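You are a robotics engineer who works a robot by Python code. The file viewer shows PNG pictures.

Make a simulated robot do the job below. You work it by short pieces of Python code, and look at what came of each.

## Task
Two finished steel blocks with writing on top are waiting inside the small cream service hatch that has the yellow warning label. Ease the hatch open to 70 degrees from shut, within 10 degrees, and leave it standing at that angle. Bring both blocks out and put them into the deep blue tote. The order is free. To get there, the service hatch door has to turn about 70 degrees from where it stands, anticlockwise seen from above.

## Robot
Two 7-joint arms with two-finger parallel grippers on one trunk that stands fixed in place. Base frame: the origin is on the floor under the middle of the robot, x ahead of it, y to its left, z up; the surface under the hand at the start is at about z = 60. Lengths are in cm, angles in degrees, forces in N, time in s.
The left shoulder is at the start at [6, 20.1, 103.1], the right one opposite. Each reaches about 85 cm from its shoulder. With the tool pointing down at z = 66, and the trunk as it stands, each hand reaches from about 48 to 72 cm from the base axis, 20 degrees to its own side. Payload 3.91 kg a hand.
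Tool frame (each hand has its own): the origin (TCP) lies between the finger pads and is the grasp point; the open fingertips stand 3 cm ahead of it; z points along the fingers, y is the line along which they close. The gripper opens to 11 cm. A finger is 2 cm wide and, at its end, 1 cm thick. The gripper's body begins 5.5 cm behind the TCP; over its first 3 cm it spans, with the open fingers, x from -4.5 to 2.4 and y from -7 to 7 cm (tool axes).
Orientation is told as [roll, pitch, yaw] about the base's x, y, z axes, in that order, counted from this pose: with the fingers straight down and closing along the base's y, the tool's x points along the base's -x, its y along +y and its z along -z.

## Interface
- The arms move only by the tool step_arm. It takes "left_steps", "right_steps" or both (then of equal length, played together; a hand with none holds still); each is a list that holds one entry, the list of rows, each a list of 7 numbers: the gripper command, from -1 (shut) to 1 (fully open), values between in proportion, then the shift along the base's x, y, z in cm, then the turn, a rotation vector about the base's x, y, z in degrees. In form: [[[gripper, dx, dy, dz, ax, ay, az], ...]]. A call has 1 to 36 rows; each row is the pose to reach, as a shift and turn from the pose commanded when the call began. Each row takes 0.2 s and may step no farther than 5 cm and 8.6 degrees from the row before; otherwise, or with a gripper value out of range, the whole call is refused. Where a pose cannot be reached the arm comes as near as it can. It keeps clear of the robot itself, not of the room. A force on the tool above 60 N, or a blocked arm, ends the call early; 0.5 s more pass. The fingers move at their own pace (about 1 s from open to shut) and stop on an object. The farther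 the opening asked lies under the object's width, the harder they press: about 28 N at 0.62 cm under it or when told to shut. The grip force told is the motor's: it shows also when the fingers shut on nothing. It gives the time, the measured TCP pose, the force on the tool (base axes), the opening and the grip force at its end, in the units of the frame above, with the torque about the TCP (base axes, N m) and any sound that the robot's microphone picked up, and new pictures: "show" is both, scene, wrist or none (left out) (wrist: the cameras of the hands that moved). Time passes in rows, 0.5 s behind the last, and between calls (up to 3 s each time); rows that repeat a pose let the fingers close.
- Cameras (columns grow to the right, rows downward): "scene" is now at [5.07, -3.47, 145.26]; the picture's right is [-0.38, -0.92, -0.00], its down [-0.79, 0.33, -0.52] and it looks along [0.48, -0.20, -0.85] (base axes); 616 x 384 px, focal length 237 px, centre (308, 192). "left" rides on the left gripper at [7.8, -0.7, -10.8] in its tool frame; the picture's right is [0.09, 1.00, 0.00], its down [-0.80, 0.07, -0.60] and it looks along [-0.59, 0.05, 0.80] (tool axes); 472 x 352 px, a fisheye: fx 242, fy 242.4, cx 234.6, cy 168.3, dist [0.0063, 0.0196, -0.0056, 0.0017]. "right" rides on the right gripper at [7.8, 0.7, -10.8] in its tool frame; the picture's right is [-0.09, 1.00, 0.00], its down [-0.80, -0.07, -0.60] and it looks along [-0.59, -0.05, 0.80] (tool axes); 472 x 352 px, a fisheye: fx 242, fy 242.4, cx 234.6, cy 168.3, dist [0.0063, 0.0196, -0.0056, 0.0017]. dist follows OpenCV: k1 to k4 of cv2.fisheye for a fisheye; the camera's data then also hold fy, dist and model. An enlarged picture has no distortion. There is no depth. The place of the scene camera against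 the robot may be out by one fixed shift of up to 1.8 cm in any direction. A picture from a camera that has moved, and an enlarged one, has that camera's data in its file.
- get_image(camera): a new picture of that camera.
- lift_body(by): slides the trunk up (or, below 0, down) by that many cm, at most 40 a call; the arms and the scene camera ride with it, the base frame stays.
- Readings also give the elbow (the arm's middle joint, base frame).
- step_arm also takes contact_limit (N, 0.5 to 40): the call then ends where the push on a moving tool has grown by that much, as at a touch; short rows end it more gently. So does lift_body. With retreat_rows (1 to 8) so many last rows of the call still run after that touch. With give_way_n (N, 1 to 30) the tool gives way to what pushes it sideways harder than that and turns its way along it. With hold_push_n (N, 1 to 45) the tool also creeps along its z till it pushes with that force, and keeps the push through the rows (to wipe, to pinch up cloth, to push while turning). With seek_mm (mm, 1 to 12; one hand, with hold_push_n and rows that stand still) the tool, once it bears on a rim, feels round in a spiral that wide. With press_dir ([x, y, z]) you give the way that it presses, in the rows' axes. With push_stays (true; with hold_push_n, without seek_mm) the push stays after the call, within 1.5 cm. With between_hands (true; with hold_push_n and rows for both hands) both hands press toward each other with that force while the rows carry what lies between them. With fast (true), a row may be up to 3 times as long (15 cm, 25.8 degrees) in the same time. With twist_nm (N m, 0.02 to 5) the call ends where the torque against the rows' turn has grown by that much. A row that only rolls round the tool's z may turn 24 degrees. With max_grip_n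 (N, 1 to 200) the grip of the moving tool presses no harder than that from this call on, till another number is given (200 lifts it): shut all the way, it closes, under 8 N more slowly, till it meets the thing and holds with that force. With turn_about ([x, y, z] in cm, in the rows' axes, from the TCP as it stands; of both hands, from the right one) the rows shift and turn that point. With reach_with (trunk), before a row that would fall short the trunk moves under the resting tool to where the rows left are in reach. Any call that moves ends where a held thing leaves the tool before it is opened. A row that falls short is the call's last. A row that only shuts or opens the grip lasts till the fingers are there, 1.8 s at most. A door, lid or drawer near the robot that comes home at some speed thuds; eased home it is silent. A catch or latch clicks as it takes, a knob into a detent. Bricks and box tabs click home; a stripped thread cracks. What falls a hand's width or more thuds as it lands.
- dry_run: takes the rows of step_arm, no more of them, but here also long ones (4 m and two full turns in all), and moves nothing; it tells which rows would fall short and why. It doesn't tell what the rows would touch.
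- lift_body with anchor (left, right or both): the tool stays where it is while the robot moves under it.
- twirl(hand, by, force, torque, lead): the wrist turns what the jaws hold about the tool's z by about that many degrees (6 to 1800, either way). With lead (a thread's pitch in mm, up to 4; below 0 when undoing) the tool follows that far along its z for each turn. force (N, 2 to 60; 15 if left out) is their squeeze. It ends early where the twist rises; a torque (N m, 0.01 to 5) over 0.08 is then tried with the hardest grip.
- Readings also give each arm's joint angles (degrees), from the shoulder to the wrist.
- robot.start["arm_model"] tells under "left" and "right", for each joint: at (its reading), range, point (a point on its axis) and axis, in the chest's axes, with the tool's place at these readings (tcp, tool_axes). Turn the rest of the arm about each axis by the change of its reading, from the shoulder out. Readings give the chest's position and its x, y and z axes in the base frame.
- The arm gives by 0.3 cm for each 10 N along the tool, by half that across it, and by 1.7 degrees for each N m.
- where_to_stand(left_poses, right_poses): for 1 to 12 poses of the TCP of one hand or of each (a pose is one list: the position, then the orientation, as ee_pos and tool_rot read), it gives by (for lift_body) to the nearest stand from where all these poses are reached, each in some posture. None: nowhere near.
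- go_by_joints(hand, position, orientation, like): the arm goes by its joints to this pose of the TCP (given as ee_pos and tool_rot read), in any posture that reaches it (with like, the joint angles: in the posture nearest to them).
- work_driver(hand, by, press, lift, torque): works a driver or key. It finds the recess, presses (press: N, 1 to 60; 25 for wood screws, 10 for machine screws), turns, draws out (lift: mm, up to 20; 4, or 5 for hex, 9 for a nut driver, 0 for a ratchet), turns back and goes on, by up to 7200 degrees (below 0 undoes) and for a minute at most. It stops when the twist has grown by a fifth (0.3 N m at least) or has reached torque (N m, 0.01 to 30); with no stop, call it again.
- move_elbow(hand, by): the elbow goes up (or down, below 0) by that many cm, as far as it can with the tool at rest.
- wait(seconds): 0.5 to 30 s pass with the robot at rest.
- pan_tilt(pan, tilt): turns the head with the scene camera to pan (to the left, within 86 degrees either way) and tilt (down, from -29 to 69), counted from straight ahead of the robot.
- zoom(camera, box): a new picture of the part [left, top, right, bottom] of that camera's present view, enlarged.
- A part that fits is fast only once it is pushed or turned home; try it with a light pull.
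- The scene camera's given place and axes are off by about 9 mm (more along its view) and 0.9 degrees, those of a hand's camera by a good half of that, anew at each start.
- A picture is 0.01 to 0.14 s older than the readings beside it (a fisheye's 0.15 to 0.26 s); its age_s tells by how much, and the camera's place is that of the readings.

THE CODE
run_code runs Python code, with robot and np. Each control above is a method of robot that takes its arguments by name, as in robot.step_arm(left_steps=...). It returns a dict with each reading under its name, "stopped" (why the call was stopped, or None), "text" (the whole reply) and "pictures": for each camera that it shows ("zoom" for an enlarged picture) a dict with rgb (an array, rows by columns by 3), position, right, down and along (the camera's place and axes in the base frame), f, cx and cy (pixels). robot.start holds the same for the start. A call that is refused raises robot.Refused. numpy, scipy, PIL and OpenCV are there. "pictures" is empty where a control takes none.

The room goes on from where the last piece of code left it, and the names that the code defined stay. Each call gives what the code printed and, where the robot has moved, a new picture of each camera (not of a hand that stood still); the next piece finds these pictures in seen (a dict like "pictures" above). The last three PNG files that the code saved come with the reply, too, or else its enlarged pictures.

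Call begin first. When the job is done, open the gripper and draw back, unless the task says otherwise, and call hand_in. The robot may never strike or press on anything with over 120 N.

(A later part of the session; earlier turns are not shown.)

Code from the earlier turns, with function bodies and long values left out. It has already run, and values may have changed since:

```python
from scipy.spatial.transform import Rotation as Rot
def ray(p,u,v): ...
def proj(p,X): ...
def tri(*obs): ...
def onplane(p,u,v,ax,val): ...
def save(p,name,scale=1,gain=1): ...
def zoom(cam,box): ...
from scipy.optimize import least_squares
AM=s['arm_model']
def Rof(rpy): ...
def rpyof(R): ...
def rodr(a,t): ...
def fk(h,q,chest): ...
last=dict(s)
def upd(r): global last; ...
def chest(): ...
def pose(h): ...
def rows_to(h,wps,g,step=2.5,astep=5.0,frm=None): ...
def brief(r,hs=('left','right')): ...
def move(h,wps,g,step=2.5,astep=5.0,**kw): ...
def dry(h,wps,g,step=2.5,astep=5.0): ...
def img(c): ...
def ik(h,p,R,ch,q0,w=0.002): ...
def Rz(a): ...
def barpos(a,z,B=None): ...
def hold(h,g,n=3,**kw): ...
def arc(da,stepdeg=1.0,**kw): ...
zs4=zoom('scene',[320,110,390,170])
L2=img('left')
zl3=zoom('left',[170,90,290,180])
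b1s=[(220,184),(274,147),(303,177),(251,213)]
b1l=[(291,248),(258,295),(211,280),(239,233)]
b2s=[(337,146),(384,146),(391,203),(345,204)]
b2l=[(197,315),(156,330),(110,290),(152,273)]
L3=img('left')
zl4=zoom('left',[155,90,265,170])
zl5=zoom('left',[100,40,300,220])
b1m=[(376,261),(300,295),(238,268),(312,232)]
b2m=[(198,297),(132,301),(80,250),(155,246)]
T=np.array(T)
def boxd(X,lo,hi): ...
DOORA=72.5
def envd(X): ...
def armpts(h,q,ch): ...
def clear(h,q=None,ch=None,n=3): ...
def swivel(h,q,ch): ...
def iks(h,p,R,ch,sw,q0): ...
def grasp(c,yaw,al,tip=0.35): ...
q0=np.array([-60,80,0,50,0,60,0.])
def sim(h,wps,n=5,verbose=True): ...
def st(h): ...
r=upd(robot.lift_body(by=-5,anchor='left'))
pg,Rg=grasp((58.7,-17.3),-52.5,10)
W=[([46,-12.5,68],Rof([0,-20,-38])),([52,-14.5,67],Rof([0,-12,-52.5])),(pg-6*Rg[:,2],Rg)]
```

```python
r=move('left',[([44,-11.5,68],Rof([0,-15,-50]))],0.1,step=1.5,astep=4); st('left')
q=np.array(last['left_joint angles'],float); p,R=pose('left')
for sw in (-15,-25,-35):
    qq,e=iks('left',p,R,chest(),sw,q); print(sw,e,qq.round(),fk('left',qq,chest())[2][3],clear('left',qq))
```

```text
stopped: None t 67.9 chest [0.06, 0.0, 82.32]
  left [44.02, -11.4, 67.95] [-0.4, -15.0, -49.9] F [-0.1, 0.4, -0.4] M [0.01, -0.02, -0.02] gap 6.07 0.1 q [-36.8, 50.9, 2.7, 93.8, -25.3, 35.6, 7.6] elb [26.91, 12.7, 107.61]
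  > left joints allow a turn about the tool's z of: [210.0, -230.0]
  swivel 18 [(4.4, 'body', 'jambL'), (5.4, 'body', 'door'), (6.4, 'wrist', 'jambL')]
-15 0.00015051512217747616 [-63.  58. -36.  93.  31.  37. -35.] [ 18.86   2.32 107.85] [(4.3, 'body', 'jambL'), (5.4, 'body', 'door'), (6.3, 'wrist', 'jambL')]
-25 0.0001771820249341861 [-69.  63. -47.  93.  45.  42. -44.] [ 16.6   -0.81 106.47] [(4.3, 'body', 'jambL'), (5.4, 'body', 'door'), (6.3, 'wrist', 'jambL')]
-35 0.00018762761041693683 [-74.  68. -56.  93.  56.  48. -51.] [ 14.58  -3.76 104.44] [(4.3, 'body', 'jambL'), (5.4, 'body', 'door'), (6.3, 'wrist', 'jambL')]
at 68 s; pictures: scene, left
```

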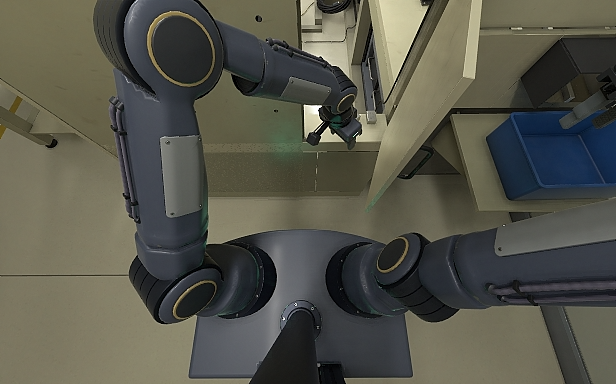

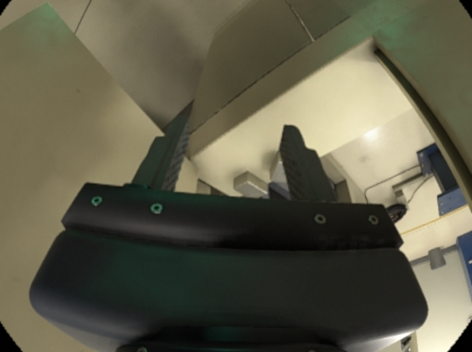

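```python
def jpath(h,qa,qb,n=9,ch=None):
    ch=chest() if ch is None else ch
    worst=(99,);dev=0;ta=fk(h,qa,ch)[0];tb=fk(h,qb,ch)[0]
    for f in np.linspace(0,1,n):
        q=qa+(qb-qa)*f;worst=min(worst,clear(h,q,ch)[0]);dev=max(dev,np.linalg.norm(fk(h,q,ch)[0]-(ta+(tb-ta)*f)))
    return worst,round(dev,2)
def setsw(h,sws,minc=2.5):
    p,R=pose(h)
    for sw in sws:
        q=np.array(last[h+'_joint angles'],float)
        qq,e=iks(h,p,R,chest(),sw,q); w,dev=jpath(h,q,qq); print(sw,round(e,2),w,dev)
        if w[0]<minc or e>0.3: print('skip');return
        r=upd(robot.go_by_joints(hand=h,position=[float(x) for x in p],orientation=[float(x) for x in rpyof(R)],like=[float(x) for x in qq])); brief(r,(h,)); st(h)
setsw('left',[3,-12,-27])
W=[([52,-14.5,67],Rof([0,-12,-52.5])),(pg-6*Rg[:,2],Rg),(pg,Rg)]
sim('left',W)
```

```text
3 0.0 (4.3, 'body', 'jambL') 0.54
stopped: None t 69.1 chest [0.14, -0.03, 82.11]
  left [44.11, -11.42, 67.94] [-0.5, -14.8, -49.7] F [0.7, 0.7, -0.5] M [0.0, 0.01, -0.01] gap 6.07 0.0 q [-49.3, 51.9, -15.3, 93.7, -0.4, 33.6, -11.2] elb [23.28, 8.35, 108.65]
  swivel 4 [(4.3, 'body', 'jambL'), (5.5, 'body', 'door'), (6.3, 'wrist', 'jambL')]
-12 0.0 (4.3, 'body', 'jambL') 0.58
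stopped: None t 70.3 chest [0.13, -0.03, 82.14]
  left [44.06, -11.39, 67.93] [-0.5, -14.6, -49.7] F [0.5, 0.3, 0.5] M [0.0, 0.0, -0.04] gap 6.07 0.0 q [-59.8, 55.6, -31.1, 93.7, 22.7, 35.6, -28.7] elb [20.14, 4.0, 108.5]
  swivel -10 [(4.3, 'body', 'jambL'), (5.6, 'body', 'door'), (6.2, 'wrist', 'jambL')]
-27 0.0 (4.3, 'body', 'jambL') 0.65
stopped: None t 71.4 chest [-0.03, -0.14, 82.01]
  left [43.94, -11.4, 67.91] [-0.3, -14.9, -49.8] F [0.1, -0.7, -0.1] M [0.01, 0.01, 0.0] gap 6.07 0.1 q [-71.7, 64.3, -50.9, 93.9, 49.5, 44.0, -47.2] elb [15.47, -1.92, 105.63]
  swivel -29 [(4.5, 'body', 'jambL'), (5.4, 'body', 'door'), (6.5, 'wrist', 'jambL')]
  sim [ 52.  -14.5  67. ] 0.0 [-60.  76. -52.  68.  46.  57. -42.] sw -33 [(4.2, 'cam', 'jambL'), (4.7, 'body', 'door'), (6.0, 'wrist', 'jambL')]
  sim [ 57.82 -16.15  64.59] 0.0 [-50.  86. -52.  45.  44.  66. -35.] sw -36 [(4.8, 'body', 'jambR'), (5.0, 'body', 'door'), (5.0, 'cam', 'jambL')]
  sim [ 58.45 -16.97  58.68] 0.0 [-47.  92. -51.  40.  45.  62. -34.] sw -37 [(4.0, 'body', 'jambR'), (4.8, 'body', 'door'), (5.8, 'cam', 'jambL')]
  worst (3.9, 'body', 'jambL')
at 71 s; pictures: scene
```

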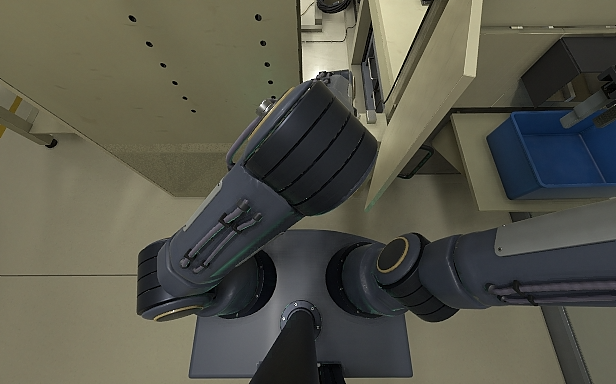

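```python
r=move('left',[([52,-14.5,67],Rof([0,-12,-52.5]))],0.1,step=1.2,contact_limit=8); st('left')
L4=img('left'); zl6=zoom('left',[170,80,310,200])
if r['stopped'] is None and clear('left')[0][0]>3:
    r=move('left',[(pg-6*Rg[:,2],Rg)],0.1,step=1.0,contact_limit=8); st('left')
    L5=img('left'); zl7=zoom('left',[170,60,310,200])
```

```text
stopped: None t 75.4 chest [-0.01, -0.15, 81.99]
  left [52.1, -14.51, 66.7] [-0.1, -12.2, -52.3] F [-0.6, -0.4, 0.3] M [0.02, 0.03, 0.05] gap 6.07 0.0 q [-60.6, 74.7, -50.8, 69.1, 45.1, 55.7, -41.6] elb [21.94, -3.52, 100.0]
  > left joints allow a turn about the tool's z of: [180.0, -220.0]
  swivel -32 [(4.2, 'cam', 'jambL'), (4.7, 'body', 'door'), (5.8, 'wrist', 'jambL')]
stopped: None t 78.4 chest [0.01, -0.15, 81.99]
  left [57.72, -16.18, 65.03] [0.3, -9.9, -52.7] F [0.0, 0.4, 0.0] M [0.01, -0.01, -0.02] gap 6.07 0.1 q [-50.5, 84.0, -50.8, 46.4, 42.0, 64.8, -34.8] elb [27.57, -2.99, 94.19]
  > left joints allow a turn about the tool's z of: [150.0, -210.0]
  swivel -34 [(4.9, 'body', 'door'), (4.9, 'body', 'jambR'), (4.9, 'cam', 'jambL')]
at 78 s; pictures: scene, left, 096_zoom.png, 099_zoom.png
```

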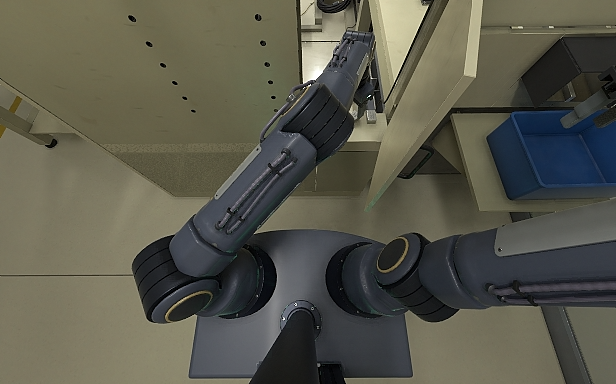

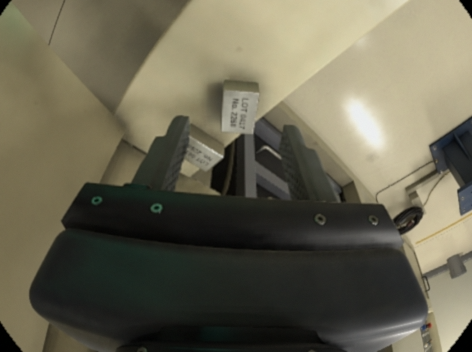

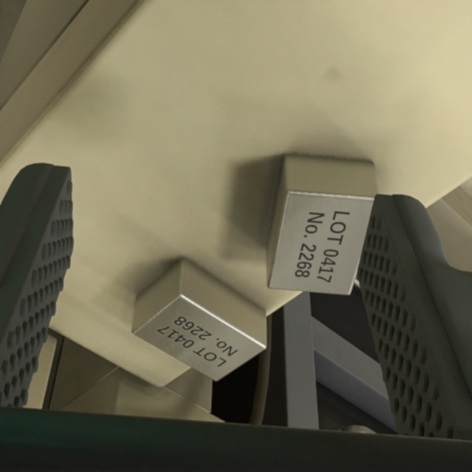

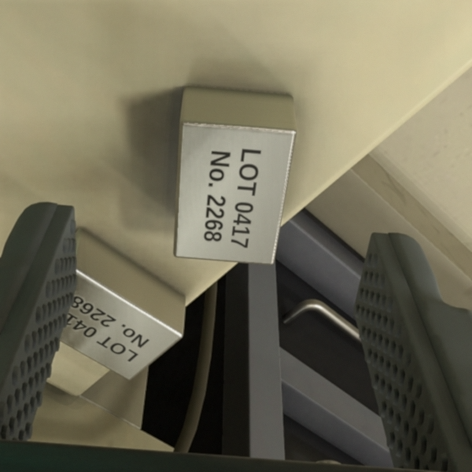

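```python
p,R=pose('left'); g=last['left_finger_gap']/2
for x in (1,0.7,-1):
  print(x,[proj(zl7,p+R@np.array([x,y,3])) for y in (-g,g)])
b1n=[(296,131),(273,264),(175,256),(182,122)]; b1o=[(375,197),(350,295),(268,287),(287,191)]
T=[]
for a,b,c,d in zip(b1n,b1o,b1m,b1l):
    X,e=tri((zl7,*a),(zl6,*b),(zl4,*c),(zl3,*d)); T.append(X); print(X,e,onplane(zl7,*a,2,57.15))
T=np.array(T);print(T.mean(0),np.mean([onplane(zl7,*a,2,57.15) for a in b1n],0))
print('bottom',tri((zl7,185,87),(zl6,285,154),(zl4,316,180)),tri((zl7,292,96),(zl6,373,162),(zl4,378,210)))
print('b2',tri((zl7,183,336),(zl6,266,346),(zl4,198,297)),tri((zl7,129,379),(zl6,215,381),(zl4,132,301)),tri((zl6,181,294),(zl4,155,246),(zl3,152,273)),tri((zl6,133,333),(zl4,80,250),(zl3,110,290)))
```

```text
1 [array([ 67.92, 215.39]), array([367.67, 239.89])]
0.7 [array([ 68.39, 229.09]), array([364.63, 253.03])]
-1 [array([ 70.88, 300.94]), array([348.68, 322.08])]
[ 59.02 -14.97  56.96] [0.2  0.17 0.15 0.13] [ 59.15 -14.89  57.15]
[ 61.69 -18.36  56.93] [0.15 0.07 0.15 0.22] [ 61.73 -18.23  57.15]
[ 59.46 -20.15  56.79] [0.13 0.13 0.12 0.12] [ 59.44 -19.95  57.15]
[ 56.83 -16.76  56.9 ] [0.14 0.11 0.12 0.12] [ 56.89 -16.64  57.15]
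[ 59.25 -17.56  56.9 ] [ 59.3  -17.43  57.15]
bottom (array([ 56.88, -16.74,  54.93]), array([0.1 , 0.14, 0.11])) (array([ 59.23, -14.97,  54.87]), array([0.08, 0.12, 0.11]))
b2 (array([ 61.72, -22.43,  56.88]), array([0.12, 0.17, 0.09])) (array([ 61.6 , -25.16,  57.04]), array([0.12, 0.21, 0.14])) (array([ 57.17, -22.4 ,  57.02]), array([0.08, 0.07, 0.06])) (array([ 57.25, -25.26,  57.01]), array([0.07, 0.08, 0.04]))
at 78 s; pictures: none, as the robot has not moved
```

```python
def grasp(c,yaw,al,tip=0.35,zl=55.0):
    R=Rof([0,-al,yaw]); d=R[:,2]
    ztip=zl+tip+np.sin(np.radians(al))
    c=np.array([c[0],c[1],zl+1.1]); tipp=c+d*(ztip-c[2])/d[2]
    return tipp-3*d,R
pg,Rg=grasp((59.25,-17.6),-52.3,10); print(pg)
r=move('left',[(pg-3*Rg[:,2],Rg)],0.0,step=0.8,contact_limit=5); st('left')
zl8=zoom('left',[170,60,310,200])
r=move('left',[(pg,Rg)],0.0,step=0.4,contact_limit=4); st('left')
zl9=zoom('left',[170,80,310,220])
```

```text
[ 58.99 -17.27  58.48]
stopped: None t 80.2 chest [0.25, -0.06, 82.04]
  left [58.8, -16.95, 61.34] [-0.5, -9.9, -52.6] F [0.8, 0.3, 0.0] M [0.02, 0.02, 0.0] gap 5.46 0.1 q [-47.4, 89.5, -51.2, 40.4, 44.0, 64.5, -33.8] elb [28.79, -2.92, 91.0]
  > left joints allow a turn about the tool's z of: [150.0, -210.0]
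  swivel -36 [(4.3, 'body', 'jambR'), (5.2, 'body', 'door'), (5.5, 'cam', 'jambL')]
stopped: None t 82.1 chest [0.23, -0.05, 82.05]
  left [58.96, -17.16, 58.58] [0.2, -10.4, -52.3] F [0.5, 0.7, 2.0] M [-0.06, 0.02, 0.03] gap 5.46 0.1 q [-46.7, 92.1, -50.5, 39.8, 44.0, 61.4, -33.1] elb [28.95, -3.42, 89.56]
  > left joints allow a turn about the tool's z of: [150.0, -210.0]
  swivel -36 [(4.0, 'body', 'jambR'), (5.2, 'body', 'door'), (5.8, 'cam', 'jambL')]
at 82 s; pictures: scene, left, 102_zoom.png, 104_zoom.png
```

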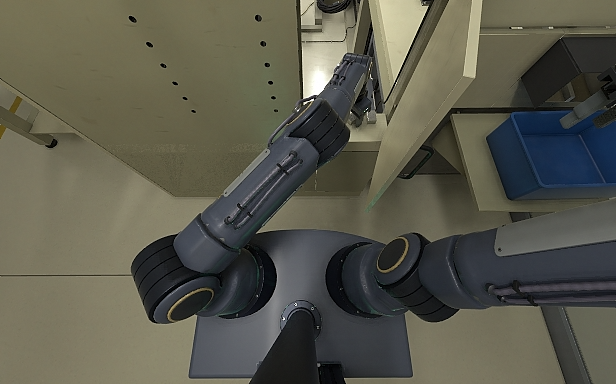

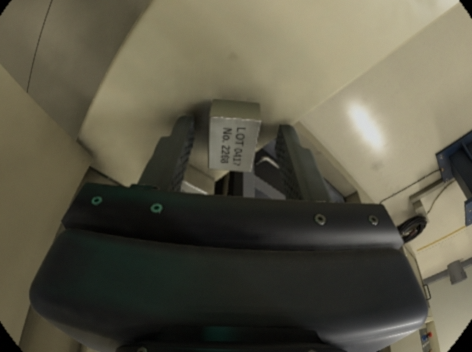

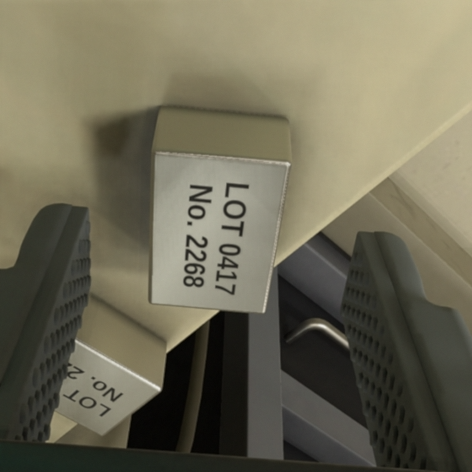

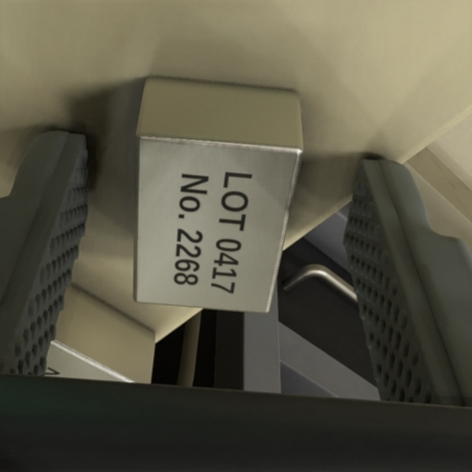

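```python
r=upd(robot.wait(seconds=0.6)); print(r['left_mean force'])
r=upd(robot.step_arm(left_steps=[[[0,0,0,0.2,0,0,0]]*3])); brief(r,('left',)); print(r.get('left_mean force'))
r=hold('left',-1,5); print(r.get('left_mean force'))
z=zoom('left',[170,80,310,220])
```

```text
[0.41, -0.52, 2.23]
stopped: None t 83.5 chest [0.25, -0.05, 82.04]
  left [58.98, -17.14, 58.61] [0.3, -10.2, -52.3] F [0.2, -0.7, 0.1] M [0.01, -0.02, 0.02] gap 5.46 0.0 q [-46.7, 92.0, -50.5, 39.8, 43.9, 61.5, -33.1] elb [29.22, -3.36, 89.44]
  > left joints allow a turn about the tool's z of: [150.0, -210.0]
[0.22, -0.18, 0.16]
stopped: None t 85.3 chest [0.25, -0.06, 82.05]
  left [58.99, -17.17, 58.6] [0.2, -10.1, -52.3] F [0.5, -0.6, 0.3] M [-0.03, 0.0, -0.01] gap 2.96 27.6 q [-46.6, 92.1, -50.5, 39.4, 43.8, 61.8, -32.9] elb [29.25, -3.26, 89.18]
  > left joints allow a turn about the tool's z of: [150.0, -210.0]
[0.13, 0.04, -0.11]
at 85 s; pictures: scene, left, 109_zoom.png
```

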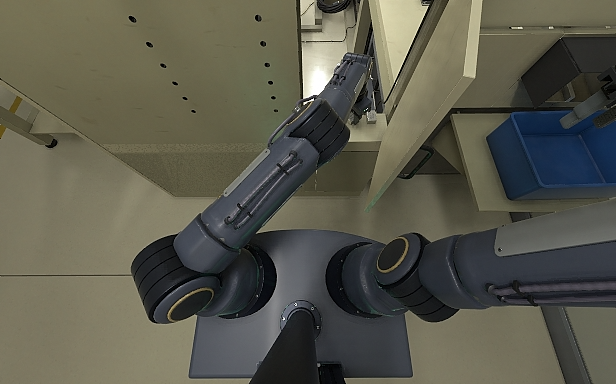

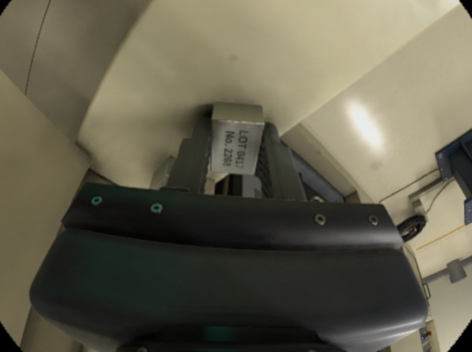

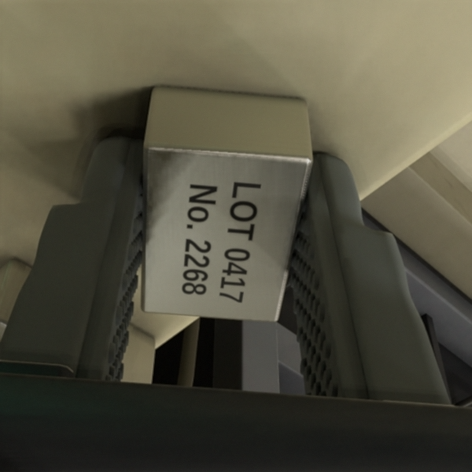

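```python
zg1=z
p,R=pose('left')
c=np.array([onplane(zg1,u,v,2,57.45) for u,v in [(312,160),(276,321),(141,312),(146,148)]]); print(c,c.mean(0),[np.linalg.norm(c[i]-c[(i+1)%4]).round(2) for i in range(4)])
cb=c.mean(0)-[0,0,1.0]; bl=R.T@(cb-p); print('block in tool',bl)
Ul=R.T@np.array([0,0,1.])
r=move('left',[(p+[-0.3,0.3,2.5],R)],-1,step=0.5)
r=upd(robot.wait(seconds=0.6)); print(r['left_mean force'])
z=zoom('left',[170,80,310,220])
W=[([57,-15.8,64.5],Rg),([52,-14.2,67],None),([44,-11.4,69],None)]
sim('left',W)
```

```text
[[ 58.75 -14.79  57.45]
 [ 61.22 -18.02  57.45]
 [ 59.02 -19.73  57.45]
 [ 56.56 -16.51  57.45]] [ 58.89 -17.26  57.45] [np.float64(4.07), np.float64(2.79), np.float64(4.05), np.float64(2.79)]
block in tool [ 0.37 -0.14  2.12]
stopped: None t 86.8 chest [0.25, -0.05, 82.04]
  left [58.53, -16.77, 61.21] [0.1, -10.0, -52.2] F [0.3, 0.2, -2.5] M [0.0, -0.04, 0.02] gap 2.96 27.9 q [-48.1, 88.9, -50.4, 42.3, 42.9, 62.8, -33.5] elb [28.58, -3.24, 91.34]
  > left joints allow a turn about the tool's z of: [150.0, -210.0]
[0.34, 0.21, -1.9]
  sim [ 57.  -15.8  64.5] 0.0 [-52.  84. -51.  50.  43.  63. -35.] sw -34 [(4.7, 'cam', 'jambL'), (4.9, 'body', 'door'), (5.2, 'body', 'jambR')]
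  sim [ 52.  -14.2  67. ] 0.0 [-60.  76. -51.  67.  43.  58. -39.] sw -33 [(4.1, 'cam', 'jambL'), (4.8, 'body', 'door'), (6.2, 'fore', 'jambL')]
  sim [ 44.  -11.4  69. ] 0.0 [-71.  65. -52.  89.  43.  51. -43.] sw -30 [(4.4, 'body', 'jambL'), (5.1, 'body', 'door'), (6.4, 'wrist', 'jambL')]
  worst (3.9, 'cam', 'jambL')
at 87 s; pictures: scene, left, 113_zoom.png
```

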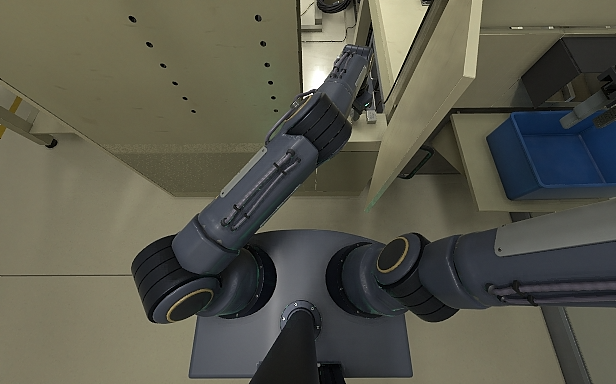

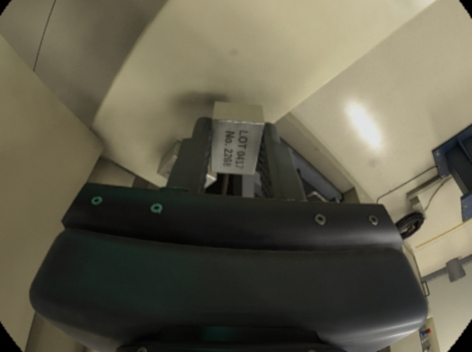

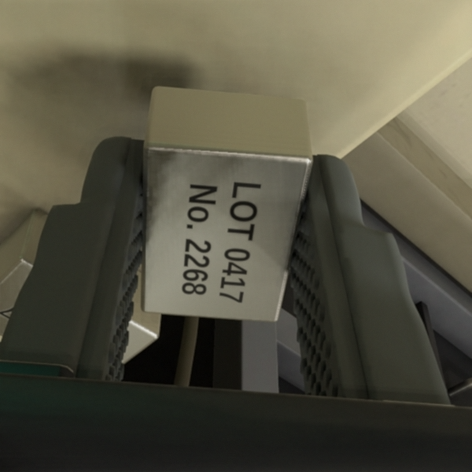

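```python
r=move('left',W[:2],-1,step=1.0,contact_limit=8); st('left')
if r['stopped'] is None: r=move('left',W[2:],-1,step=1.0,contact_limit=8); st('left')
```

```text
stopped: None t 91.7 chest [0.23, -0.05, 82.02]
  left [52.14, -14.41, 66.91] [0.2, -10.0, -52.3] F [0.0, 0.9, -1.2] M [0.02, 0.0, -0.01] gap 2.96 27.9 q [-60.2, 75.7, -51.3, 67.0, 43.5, 58.3, -39.8] elb [22.18, -3.89, 99.74]
  > left joints allow a turn about the tool's z of: [180.0, -220.0]
  swivel -33 [(4.0, 'cam', 'jambL'), (4.9, 'body', 'door'), (6.2, 'fore', 'jambL')]
stopped: None t 95.6 chest [0.21, -0.04, 82.02]
  left [43.95, -11.19, 69.02] [0.2, -10.0, -52.3] F [0.4, 0.0, -1.7] M [-0.02, 0.0, -0.02] gap 2.96 27.4 q [-72.0, 65.6, -53.1, 89.6, 44.7, 51.6, -44.5] elb [15.16, -2.97, 105.34]
  > left joints allow a turn about the tool's z of: [200.0, -230.0]
  swivel -31 [(4.0, 'body', 'jambL'), (5.5, 'body', 'door'), (6.1, 'wrist', 'jambL')]
at 96 s; pictures: scene, left
```

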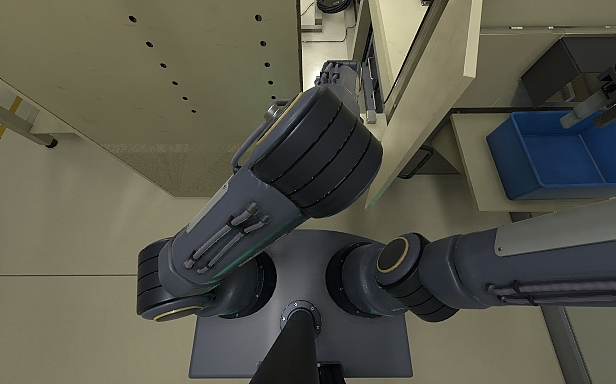

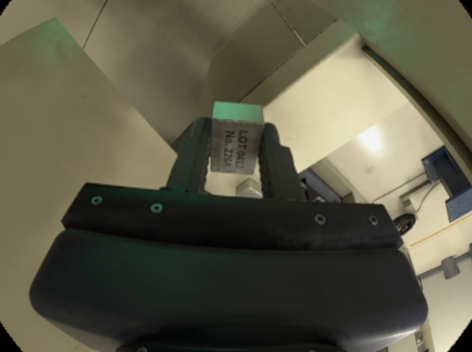

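```python
print(robot.where_to_stand(left_poses=[[35,-66,62,0,-30,-90]])['text'])
for nm,c,yaw,al in (('stage',(53,-11),0,10),('stage',(53,-11),-40,10),('b2',(59.4,-23.8),-87,25)):
  p,R=grasp(c,yaw,al,0.1,55.45)
  for zc in (82,95,108):
    ch=np.array([0.2,-0.1,zc])
    for sw in (0,25,45,65):
        q,e=iks('right',p,R,ch,sw,np.array([-10,80,-30,60,30,50,20.]))
        if e<0.3: print(nm,yaw,zc,sw,round(swivel('right',q,ch)),q.round(),fk('right',q,ch)[2][3].round(),clear('right',q,ch))
```

```text
by: None
stage 0 82 0 0 [-26.  56. -24.  95.  -5.  26.  16.] [ 31. -15. 104.] [(-3.0, 'upper', 'door'), (-1.7, 'elbow', 'door'), (1.3, 'fore', 'door')]
stage 0 82 25 25 [-42.  67. -49.  95.  44.  33. -21.] [ 29.  -5. 102.] [(3.6, 'upper', 'door'), (3.9, 'body', 'jambL'), (5.9, 'wrist', 'jambL')]
stage 0 82 45 45 [-50.  78. -66.  95.  67.  46. -34.] [27.  2. 97.] [(3.9, 'body', 'jambL'), (5.1, 'fore', 'jambL'), (5.9, 'wrist', 'jambL')]
stage 0 82 65 65 [-54.  92. -81.  95.  83.  60. -39.] [26.  6. 90.] [(3.9, 'body', 'jambL'), (4.5, 'fore', 'jambL'), (5.9, 'wrist', 'jambL')]
stage 0 95 0 0 [-19.  74. -20.  88.  -8.  14.  20.] [ 37. -14. 107.] [(-2.8, 'upper', 'door'), (2.0, 'elbow', 'door'), (3.9, 'body', 'jambL')]
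stage 0 95 25 25 [-33.  83. -42.  88.  60.  23. -33.] [ 34.  -4. 105.] [(2.3, 'upper', 'door'), (3.9, 'body', 'jambL'), (5.6, 'fore', 'jambL')]
stage 0 95 45 45 [-42.  93. -57.  88.  82.  36. -42.] [ 31.   1. 101.] [(3.9, 'body', 'jambL'), (4.6, 'fore', 'jambL'), (5.4, 'upper', 'door')]
stage 0 95 65 65 [-47. 105. -72.  88.  96.  51. -43.] [28.  5. 95.] [(3.9, 'body', 'jambL'), (4.3, 'fore', 'jambL'), (5.9, 'wrist', 'jambL')]
stage 0 108 0 0 [-11.  94. -20.  71. -12.   9.  24.] [ 39. -13. 108.] [(-0.1, 'upper', 'door'), (2.8, 'elbow', 'top'), (3.4, 'elbow', 'door')]
stage 0 108 25 25 [-24. 100. -39.  71.  66.  17. -36.] [ 36.  -5. 107.] [(2.4, 'upper', 'door'), (3.9, 'body', 'jambL'), (5.4, 'elbow', 'top')]
stage 0 108 45 45 [-32. 109. -53.  71.  89.  29. -43.] [ 33.  -1. 104.] [(3.9, 'body', 'jambL'), (4.5, 'upper', 'door'), (4.8, 'fore', 'jambL')]
stage 0 108 65 59 [-36. 115. -63.  71.  99.  37. -42.] [ 31.   2. 101.] [(3.9, 'body', 'jambL'), (4.6, 'fore', 'jambL'), (5.7, 'upper', 'door')]
stage -40 82 0 0 [-28.  58. -23.  91. -15.  33.  67.] [ 31. -13. 103.] [(-2.0, 'upper', 'door'), (-0.3, 'elbow', 'door'), (2.6, 'body', 'jambL')]
stage -40 82 25 25 [-44.  68. -48.  91.  29.  36.  34.] [ 29.  -4. 101.] [(2.6, 'body', 'jambL'), (3.1, 'cam', 'jambL'), (3.4, 'wrist', 'jambL')]
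stage -40 82 45 45 [-51.  80. -65.  91.  55.  46.  18.] [27.  2. 97.] [(2.6, 'body', 'jambL'), (2.9, 'fore', 'jambL'), (3.1, 'cam', 'jambL')]
stage -40 82 65 65 [-56.  93. -80.  91.  74.  59.  10.] [25.  7. 90.] [(2.3, 'fore', 'jambL'), (2.6, 'body', 'jambL'), (3.1, 'cam', 'jambL')]
stage -40 95 0 0 [-21.  76. -20.  84. -22.  22.  75.] [ 37. -12. 107.] [(-2.0, 'upper', 'door'), (2.6, 'body', 'jambL'), (3.1, 'cam', 'jambL')]
stage -40 95 25 25 [-35.  84. -42.  84.  37.  24.  31.] [ 34.  -3. 105.] [(2.6, 'body', 'jambL'), (3.0, 'upper', 'door'), (3.1, 'cam', 'jambL')]
stage -40 95 45 45 [-43.  94. -57.  84.  67.  35.  13.] [ 31.   2. 101.] [(2.5, 'fore', 'jambL'), (2.6, 'body', 'jambL'), (3.1, 'cam', 'jambL')]
stage -40 95 65 65 [-49. 105. -72.  84.  85.  49.   8.] [28.  6. 95.] [(2.2, 'fore', 'jambL'), (2.6, 'body', 'jambL'), (3.1, 'cam', 'jambL')]
stage -40 108 0 0 [-14.  96. -19.  68. -27.  18.  80.] [ 39. -11. 108.] [(0.2, 'upper', 'door'), (2.6, 'body', 'jambL'), (3.1, 'cam', 'jambL')]
stage -40 108 25 25 [-26. 102. -39.  68.  37.  19.  35.] [ 36.  -4. 106.] [(2.6, 'body', 'jambL'), (2.9, 'upper', 'door'), (3.1, 'cam', 'jambL')]
stage -40 108 45 45 [-33. 110. -54.  68.  69.  29.  18.] [ 33.   0. 103.] [(2.6, 'body', 'jambL'), (2.7, 'fore', 'jambL'), (3.1, 'cam', 'jambL')]
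stage -40 108 65 57 [-37. 115. -62.  68.  81.  35.  14.] [ 31.   2. 101.] [(2.6, 'body', 'jambL'), (2.6, 'fore', 'jambL'), (3.1, 'cam', 'jambL')]
b2 -87 82 0 0 [-16.  66. -22.  70. -31.  54. 113.] [ 36. -17.  98.] [(-4.7, 'upper', 'door'), (-2.3, 'elbow', 'door'), (0.7, 'fore', 'door')]
b2 -87 82 25 25 [-28.  74. -47.  70.   0.  50.  95.] [35. -9. 96.] [(-0.0, 'upper', 'door'), (2.5, 'body', 'door'), (3.1, 'body', 'jambR')]
b2 -87 82 45 45 [-34.  83. -65.  70.  25.  53.  81.] [34. -4. 93.] [(2.5, 'body', 'door'), (2.7, 'upper', 'door'), (3.1, 'body', 'jambR')]
b2 -87 82 65 65 [-37.  93. -82.  70.  48.  60.  69.] [33. -0. 87.] [(2.5, 'body', 'door'), (3.1, 'body', 'jambR'), (3.4, 'fore', 'jambL')]
b2 -87 95 0 0 [-10.  82. -20.  61. -35.  47. 119.] [ 39. -16. 101.] [(-4.7, 'upper', 'door'), (-0.9, 'elbow', 'door'), (2.1, 'fore', 'door')]
b2 -87 95 25 25 [-20.  89. -43.  61.  -1.  43. 102.] [ 38. -10. 100.] [(-1.0, 'upper', 'door'), (2.5, 'body', 'door'), (3.1, 'body', 'jambR')]
b2 -87 95 45 45 [-26.  96. -60.  61.  26.  45.  87.] [36. -5. 97.] [(1.6, 'upper', 'door'), (2.5, 'body', 'door'), (3.1, 'body', 'jambR')]
b2 -87 95 65 65 [-30. 105. -77.  61.  51.  52.  76.] [34. -2. 92.] [(2.5, 'body', 'door'), (3.1, 'body', 'jambR'), (3.3, 'upper', 'door')]
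b2 -87 108 0 0 [ -2. 103. -20.  38. -35.  47. 119.] [ 39. -16. 101.] [(-4.3, 'upper', 'door'), (-1.0, 'elbow', 'door'), (2.0, 'fore', 'door')]
b2 -87 108 25 25 [ -9. 107. -42.  38.  -4.  45. 108.] [ 38. -12. 100.] [(-2.3, 'upper', 'door'), (2.5, 'body', 'door'), (2.9, 'elbow', 'door')]
b2 -87 108 45 45 [-13. 112. -60.  38.  22.  46.  99.] [37. -9. 98.] [(-0.6, 'upper', 'door'), (2.5, 'body', 'door'), (3.1, 'body', 'jambR')]
b2 -87 108 65 55 [-14. 115. -69.  38.  34.  47.  95.] [36. -8. 97.] [(0.1, 'upper', 'door'), (2.5, 'body', 'door'), (3.1, 'body', 'jambR')]
at 96 s; pictures: scene
```

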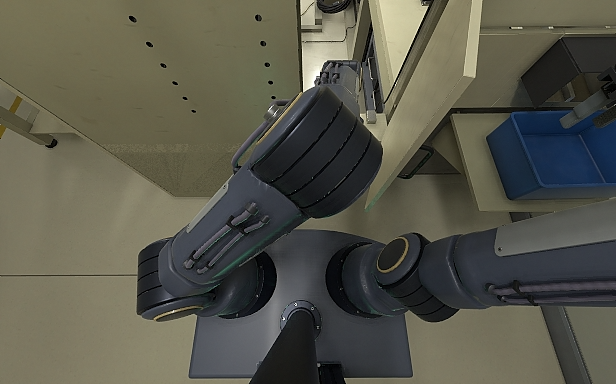

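```python
Rs=Rof([0,-10,-20]); ps=np.array([53.8,-13.5,58.6])
W=[([49,-13,66],Rof([0,-10,-35])),(ps+[0,0,4],Rs),(ps+[0,0,1],Rs)]
sim('left',W); d=dry('left',W,-1,step=1.0,astep=3)
```

```text
sim [ 49. -13.  66.] 0.0 [-67.  76. -55.  77.  48.  54. -26.] sw -38 [(4.7, 'body', 'jambL'), (5.1, 'body', 'door'), (6.4, 'wrist', 'jambL')]
  sim [ 53.8 -13.5  62.6] 0.0 [-61.  85. -58.  64.  50.  57.  -9.] sw -43 [(5.0, 'elbow', 'door'), (5.3, 'body', 'jambL'), (6.7, 'body', 'door')]
  sim [ 53.8 -13.5  59.6] 0.0 [-60.  88. -57.  64.  51.  54. -10.] sw -43 [(4.6, 'elbow', 'door'), (5.3, 'body', 'jambL'), (6.6, 'upper', 'door')]
  worst (4.1, 'body', 'jambL')
16 every row is in reach
at 96 s; pictures: scene
```

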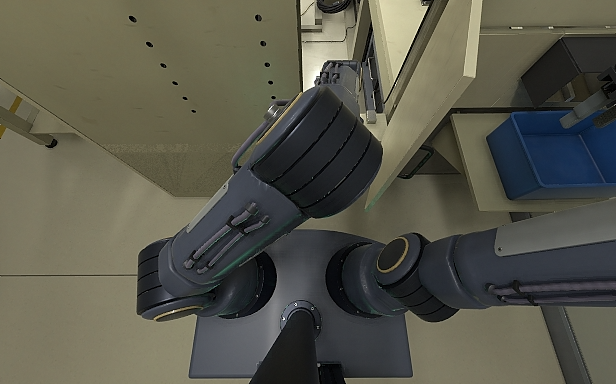

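```python
r=move('left',W[:1],-1,step=1.0,astep=3,contact_limit=8); st('left')
if r['stopped'] is None and clear('left')[0][0]>3.5:
    r=move('left',W[1:],-1,step=1.0,astep=3,contact_limit=8); st('left')
    if r['stopped'] is None:
        r=move('left',[(ps+[0,0,-0.35],Rs)],-1,step=0.12,contact_limit=3); st('left')
        r=upd(robot.wait(seconds=0.6)); print(r['left_mean force'],r['left_ee_pos'])
        z=zoom('left',[150,60,330,220])
```

```text
stopped: None t 98.5 chest [0.23, -0.05, 82.06]
  left [49.07, -12.83, 65.93] [-0.2, -9.9, -34.8] F [0.5, 0.8, -1.4] M [0.05, 0.02, -0.01] gap 2.96 28.0 q [-67.2, 75.6, -55.5, 77.6, 48.4, 54.1, -26.4] elb [18.56, -5.35, 100.24]
  > left joints allow a turn about the tool's z of: [210.0, -210.0]
  swivel -38 [(4.3, 'body', 'jambL'), (5.4, 'body', 'door'), (6.0, 'wrist', 'jambL')]
stopped: None t 102.4 chest [0.16, -0.26, 82.21]
  left [53.76, -13.67, 59.76] [0.2, -10.5, -20.1] F [-0.1, 0.3, -2.4] M [-0.03, 0.01, -0.03] gap 2.96 27.7 q [-60.6, 87.6, -57.5, 65.0, 52.0, 53.8, -10.0] elb [22.73, -7.03, 93.35]
  > left joints allow a turn about the tool's z of: [210.0, -190.0]
  swivel -44 [(4.2, 'elbow', 'door'), (5.5, 'body', 'jambL'), (6.2, 'upper', 'door')]
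stopped: stopped in row 12 (left hand): the force on the tool changed by as much as was asked; the commanded pose now lies on the row's line, as far along as the tool got t 105.3 chest [0.15, -0.25, 82.22]
  left [53.75, -13.61, 58.69] [0.2, -9.9, -19.9] F [0.8, 0.8, 0.5] M [-0.01, -0.07, 0.05] gap 2.96 27.8 q [-60.0, 88.4, -56.7, 64.7, 52.0, 53.1, -10.0] elb [22.83, -7.27, 93.04]
  > left joints allow a turn about the tool's z of: [210.0, -190.0]
  > stopped in row 12 (left hand): the force on the tool changed by as much as was asked; the commanded pose now lies on the row's line, as far along as the tool got
  swivel -43 [(4.2, 'elbow', 'door'), (5.5, 'body', 'jambL'), (6.2, 'upper', 'door')]
[0.06, 0.69, 0.09] [53.74, -13.62, 58.69]
at 106 s; pictures: scene, left, 126_zoom.png
```

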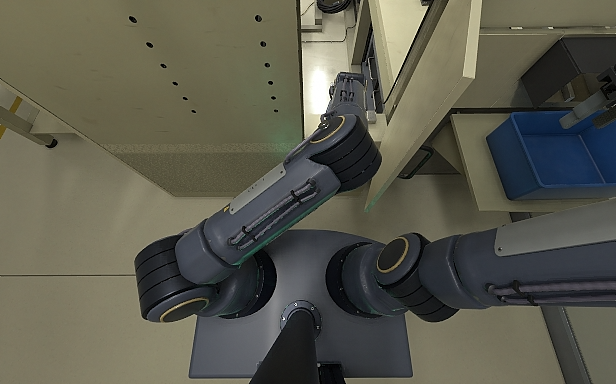

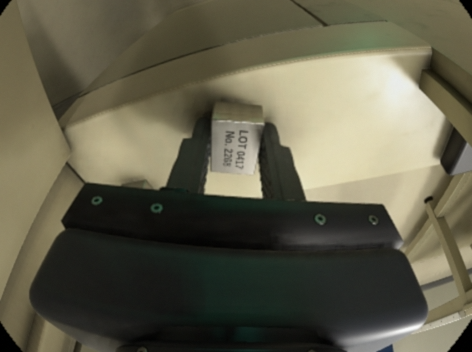

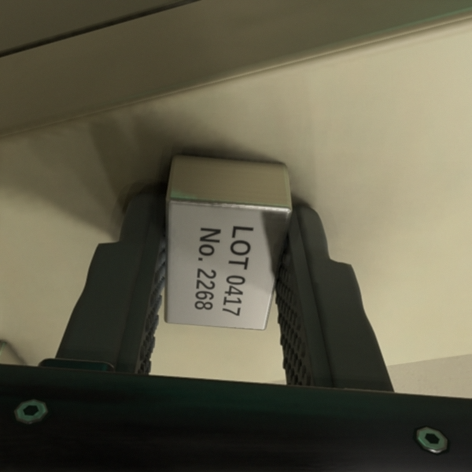

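```python
r=hold('left',0.0,4)
p,R=pose('left')
r=move('left',[(p-R[:,2]*6,R)],0.0,step=1.0,contact_limit=6); st('left')
zl10=zoom('left',[100,40,330,220])
for yaw,al in ((-87,20),(-87,25),(-87,30),(-95,22)):
  p,R=grasp((59.4,-23.85),yaw,al,0.15,55.45)
  for zc in (74,82,90):
    ch=np.array([0.2,-0.1,zc])
    for sw in (50,65,80):
        q,e=iks('right',p,R,ch,sw,np.array([-35,85,-70,70,30,50,80.]))
        if e<0.3: print(yaw,al,zc,round(swivel('right',q,ch)),q.round(),clear('right',q,ch,5))
```

```text
stopped: None t 107.2 chest [0.15, -0.26, 82.22]
  left [53.71, -13.52, 58.75] [0.2, -9.8, -19.9] F [-0.2, -0.1, 0.3] M [-0.01, 0.01, -0.03] gap 5.46 0.0 q [-59.8, 88.4, -56.8, 64.5, 51.9, 53.3, -10.0] elb [22.87, -6.79, 93.0]
  > left joints allow a turn about the tool's z of: [210.0, -190.0]
stopped: None t 110.0 chest [0.14, -0.25, 82.22]
  left [52.74, -13.21, 64.63] [0.2, -9.9, -19.9] F [0.1, 0.1, 0.1] M [-0.02, -0.01, 0.03] gap 5.46 0.0 q [-63.1, 81.8, -58.4, 67.7, 48.5, 57.4, -9.2] elb [21.42, -6.12, 96.98]
  > left joints allow a turn about the tool's z of: [210.0, -190.0]
  swivel -42 [(5.1, 'body', 'jambL'), (5.3, 'elbow', 'door'), (6.5, 'body', 'door')]
-87 20 74 50 [-38.  77. -74.  70.  34.  63.  70.] [(1.8, 'body', 'door'), (2.2, 'body', 'jambR'), (3.1, 'upper', 'door'), (4.4, 'body', 'bigdoor'), (5.1, 'neck', 'jambR')]
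-87 20 74 65 [-39.  85. -87.  70.  49.  69.  63.] [(1.8, 'body', 'door'), (2.2, 'body', 'jambR'), (4.2, 'upper', 'door'), (4.4, 'body', 'bigdoor'), (4.8, 'fore', 'jambL')]
-87 20 74 80 [ -38.   93. -100.   70.   63.   76.   58.] [(1.8, 'body', 'door'), (2.2, 'body', 'jambR'), (4.1, 'fore', 'jambL'), (4.4, 'body', 'bigdoor'), (4.7, 'upper', 'door')]
-87 20 82 50 [-34.  84. -70.  70.  37.  56.  72.] [(1.8, 'body', 'door'), (2.2, 'body', 'jambR'), (2.7, 'upper', 'door'), (4.4, 'body', 'bigdoor'), (5.1, 'neck', 'jambR')]
-87 20 82 65 [-36.  92. -83.  70.  53.  62.  64.] [(1.8, 'body', 'door'), (2.2, 'body', 'jambR'), (3.9, 'upper', 'door'), (4.4, 'body', 'bigdoor'), (4.4, 'fore', 'jambL')]
-87 20 82 80 [-36. 100. -95.  70.  67.  70.  59.] [(1.8, 'body', 'door'), (2.2, 'body', 'jambR'), (3.9, 'fore', 'jambL'), (4.4, 'body', 'bigdoor'), (4.5, 'upper', 'door')]
-87 20 90 50 [-29.  92. -66.  66.  39.  50.  74.] [(1.8, 'body', 'door'), (2.1, 'upper', 'door'), (2.2, 'body', 'jambR'), (4.4, 'body', 'bigdoor'), (5.1, 'neck', 'jambR')]
-87 20 90 65 [-32.  99. -79.  66.  56.  56.  67.] [(1.8, 'body', 'door'), (2.2, 'body', 'jambR'), (3.4, 'upper', 'door'), (4.4, 'body', 'bigdoor'), (4.5, 'fore', 'jambL')]
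-87 20 90 80 [-32. 107. -92.  66.  71.  63.  63.] [(1.8, 'body', 'door'), (2.2, 'body', 'jambR'), (4.1, 'upper', 'door'), (4.2, 'fore', 'jambL'), (4.4, 'body', 'bigdoor')]
-87 25 74 50 [-39.  78. -74.  70.  29.  62.  75.] [(2.5, 'body', 'door'), (3.1, 'body', 'jambR'), (3.6, 'upper', 'door'), (4.9, 'fore', 'jambL'), (5.2, 'body', 'bigdoor')]
-87 25 74 65 [-40.  86. -86.  70.  44.  67.  67.] [(2.5, 'body', 'door'), (3.1, 'body', 'jambR'), (3.7, 'fore', 'jambL'), (4.7, 'upper', 'door'), (5.2, 'body', 'bigdoor')]
-87 25 74 80 [-40.  94. -99.  70.  58.  74.  61.] [(2.5, 'body', 'door'), (3.1, 'body', 'jambR'), (3.1, 'fore', 'jambL'), (5.2, 'body', 'bigdoor'), (5.2, 'upper', 'door')]
-87 25 82 50 [-35.  85. -69.  70.  31.  54.  77.] [(2.5, 'body', 'door'), (3.1, 'body', 'jambR'), (3.3, 'upper', 'door'), (4.5, 'fore', 'jambL'), (5.2, 'body', 'bigdoor')]
-87 25 82 65 [-37.  93. -82.  70.  48.  60.  69.] [(2.5, 'body', 'door'), (3.1, 'body', 'jambR'), (3.4, 'fore', 'jambL'), (4.4, 'upper', 'door'), (5.2, 'body', 'bigdoor')]
-87 25 82 80 [-38. 101. -94.  70.  62.  67.  63.] [(2.5, 'body', 'door'), (2.9, 'fore', 'jambL'), (3.1, 'body', 'jambR'), (5.0, 'upper', 'door'), (5.2, 'body', 'bigdoor')]
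-87 25 90 50 [-31.  93. -66.  65.  33.  49.  81.] [(2.5, 'body', 'door'), (2.6, 'upper', 'door'), (3.1, 'body', 'jambR'), (4.4, 'fore', 'jambL'), (5.2, 'body', 'bigdoor')]
-87 25 90 65 [-33. 100. -78.  65.  50.  55.  73.] [(2.5, 'body', 'door'), (3.1, 'body', 'jambR'), (3.5, 'fore', 'jambL'), (3.8, 'upper', 'door'), (5.2, 'body', 'bigdoor')]
-87 25 90 80 [-34. 108. -91.  65.  65.  62.  67.] [(2.5, 'body', 'door'), (3.1, 'body', 'jambR'), (3.2, 'fore', 'jambL'), (4.6, 'upper', 'door'), (5.2, 'body', 'bigdoor')]
-87 30 74 50 [-40.  79. -73.  70.  23.  61.  80.] [(3.2, 'body', 'door'), (3.7, 'fore', 'jambL'), (3.9, 'body', 'jambR'), (4.1, 'upper', 'door'), (6.0, 'body', 'bigdoor')]
-87 30 74 65 [-42.  88. -85.  70.  39.  65.  71.] [(2.6, 'fore', 'jambL'), (3.2, 'body', 'door'), (3.9, 'body', 'jambR'), (5.1, 'upper', 'door'), (6.0, 'body', 'bigdoor')]
-87 30 74 80 [-42.  96. -98.  70.  53.  72.  65.] [(2.0, 'fore', 'jambL'), (3.2, 'body', 'door'), (3.9, 'body', 'jambR'), (5.6, 'upper', 'door'), (6.0, 'body', 'bigdoor')]
-87 30 82 50 [-36.  87. -69.  69.  25.  54.  83.] [(3.2, 'body', 'door'), (3.3, 'fore', 'jambL'), (3.7, 'upper', 'door'), (3.9, 'body', 'jambR'), (6.0, 'body', 'bigdoor')]
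-87 30 82 65 [-39.  94. -81.  69.  42.  59.  74.] [(2.4, 'fore', 'jambL'), (3.2, 'body', 'door'), (3.9, 'body', 'jambR'), (4.8, 'upper', 'door'), (6.0, 'body', 'bigdoor')]
-87 30 82 80 [-39. 103. -94.  69.  57.  66.  68.] [(2.0, 'fore', 'jambL'), (3.2, 'body', 'door'), (3.9, 'body', 'jambR'), (5.5, 'upper', 'door'), (6.0, 'body', 'bigdoor')]
-87 30 90 50 [-32.  95. -65.  64.  26.  49.  88.] [(3.0, 'upper', 'door'), (3.2, 'body', 'door'), (3.3, 'fore', 'jambL'), (3.9, 'body', 'jambR'), (6.0, 'body', 'bigdoor')]
-87 30 90 65 [-34. 102. -78.  64.  44.  54.  79.] [(2.5, 'fore', 'jambL'), (3.2, 'body', 'door'), (3.9, 'body', 'jambR'), (4.2, 'upper', 'door'), (6.0, 'body', 'bigdoor')]
-87 30 90 80 [-35. 109. -90.  64.  60.  60.  73.] [(2.3, 'fore', 'jambL'), (3.2, 'body', 'door'), (3.9, 'body', 'jambR'), (5.0, 'upper', 'door'), (6.0, 'body', 'bigdoor')]
-95 22 74 50 [-36.  78. -74.  66.  31.  67.  81.] [(2.7, 'body', 'jambR'), (2.8, 'upper', 'door'), (2.9, 'body', 'door'), (4.3, 'body', 'bigdoor'), (5.5, 'fore', 'jambL')]
-95 22 74 65 [-38.  86. -87.  66.  45.  72.  74.] [(2.7, 'body', 'jambR'), (2.9, 'body', 'door'), (3.9, 'upper', 'door'), (4.3, 'body', 'bigdoor'), (4.3, 'fore', 'jambL')]
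-95 22 74 80 [-37.  94. -99.  66.  59.  79.  68.] [(2.7, 'body', 'jambR'), (2.9, 'body', 'door'), (3.6, 'fore', 'jambL'), (4.3, 'body', 'bigdoor'), (4.4, 'upper', 'door')]
-95 22 82 50 [-33.  85. -70.  66.  33.  60.  83.] [(2.5, 'upper', 'door'), (2.7, 'body', 'jambR'), (2.9, 'body', 'door'), (4.3, 'body', 'bigdoor'), (5.1, 'fore', 'jambL')]
-95 22 82 65 [-35.  93. -83.  66.  49.  65.  76.] [(2.7, 'body', 'jambR'), (2.9, 'body', 'door'), (3.6, 'upper', 'door'), (4.0, 'fore', 'jambL'), (4.3, 'body', 'bigdoor')]
-95 22 82 80 [-35. 100. -95.  66.  63.  72.  71.] [(2.7, 'body', 'jambR'), (2.9, 'body', 'door'), (3.5, 'fore', 'jambL'), (4.2, 'upper', 'door'), (4.3, 'body', 'bigdoor')]
-95 22 90 50 [-28.  93. -66.  62.  35.  54.  86.] [(1.9, 'upper', 'door'), (2.7, 'body', 'jambR'), (2.9, 'body', 'door'), (4.3, 'body', 'bigdoor'), (5.1, 'fore', 'jambL')]
-95 22 90 65 [-30. 100. -79.  62.  52.  60.  79.] [(2.7, 'body', 'jambR'), (2.9, 'body', 'door'), (3.1, 'upper', 'door'), (4.1, 'fore', 'jambL'), (4.3, 'body', 'bigdoor')]
-95 22 90 80 [-31. 107. -92.  62.  66.  66.  74.] [(2.7, 'body', 'jambR'), (2.9, 'body', 'door'), (3.8, 'fore', 'jambL'), (3.8, 'upper', 'door'), (4.3, 'body', 'bigdoor')]
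at 110 s; pictures: scene, left, 130_zoom.png
```

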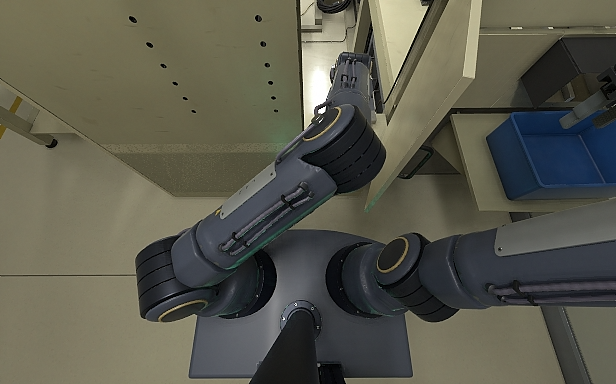

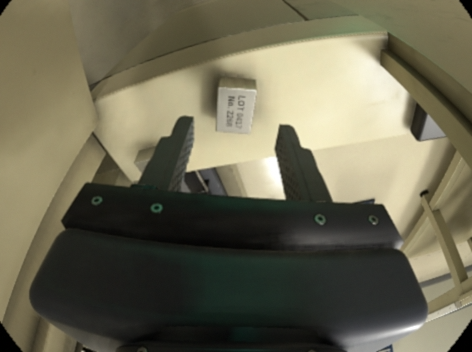

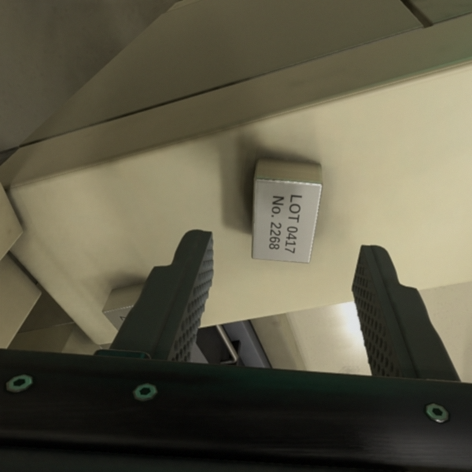

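```python
W=[([42,-11.5,68],Rof([0,-10,-30])),([36,-6,70],Rof([0,-5,-20])),([36,15,72],Rof([0,0,0])),([30,42,78],Rof([0,0,20]))]
sim('left',W); d=dry('left',W,0)
```

```text
sim [ 42.  -11.5  68. ] 0.0 [-78.  69. -56.  93.  48.  50. -22.] sw -37 [(4.5, 'body', 'door'), (6.6, 'body', 'jambL'), (6.9, 'fore', 'door')]
  sim [36. -6. 70.] 0.0 [-86.  63. -62. 106.  46.  53. -16.] sw -38 [(7.3, 'body', 'jambL'), (8.4, 'body', 'door'), (9.6, 'fore', 'door')]
  sim [36. 15. 72.] 0.0 [-73.  50. -80. 121.  37.  54. -26.] sw -31 [(8.4, 'wrist', 'jambL'), (8.9, 'body', 'jambL'), (8.9, 'fore', 'jambL')]
  sim [30. 42. 78.] 0.0 [ -49.   30. -105.  112.   19.   60.  -41.] sw -19 [(12.8, 'body', 'jambL'), (14.4, 'wrist', 'jambL'), (14.9, 'fore', 'jambL')]
  worst (4.5, 'body', 'door')
30 every row is in reach
at 110 s; pictures: scene
```

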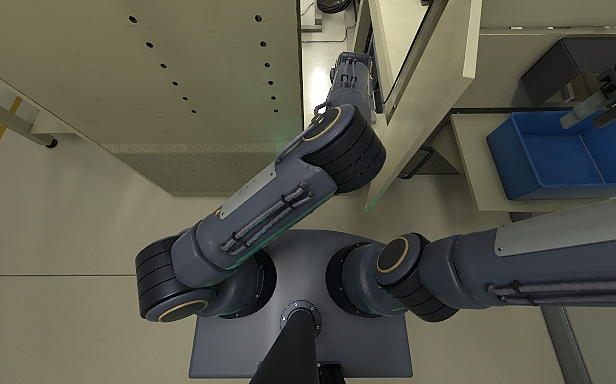

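```python
r=move('left',W[:2],0,step=1.5,astep=3); st('left')
r=move('left',W[2:],0,step=2.5,astep=4); st('left')
C4=img('scene'); zs6=zoom('scene',[280,0,500,230])
```

```text
stopped: None t 113.1 chest [0.07, -0.09, 82.07]
  left [35.99, -5.98, 70.05] [-0.3, -4.7, -20.0] F [-0.3, -0.1, 0.0] M [0.03, -0.02, -0.01] gap 5.46 0.0 q [-86.6, 63.4, -63.2, 106.4, 46.8, 54.2, -16.1] elb [7.65, -3.04, 106.56]
  > left joints allow a turn about the tool's z of: [240.0, -200.0]
  swivel -38 [(7.4, 'body', 'jambL'), (8.5, 'body', 'door'), (9.8, 'fore', 'door')]
stopped: None t 118.4 chest [0.05, 0.03, 82.09]
  left [30.22, 41.87, 77.9] [0.1, 0.0, 19.7] F [-0.1, -1.5, -0.2] M [0.01, 0.01, -0.03] gap 5.46 0.0 q [-48.7, 30.2, -104.8, 112.2, 20.1, 60.1, -41.7] elb [17.16, 18.23, 114.03]
  > left joints allow a turn about the tool's z of: [160.0, -260.0]
  swivel -19 [(12.9, 'body', 'jambL'), (14.5, 'wrist', 'jambL'), (15.0, 'fore', 'jambL')]
at 118 s; pictures: scene, left, 137_zoom.png
```

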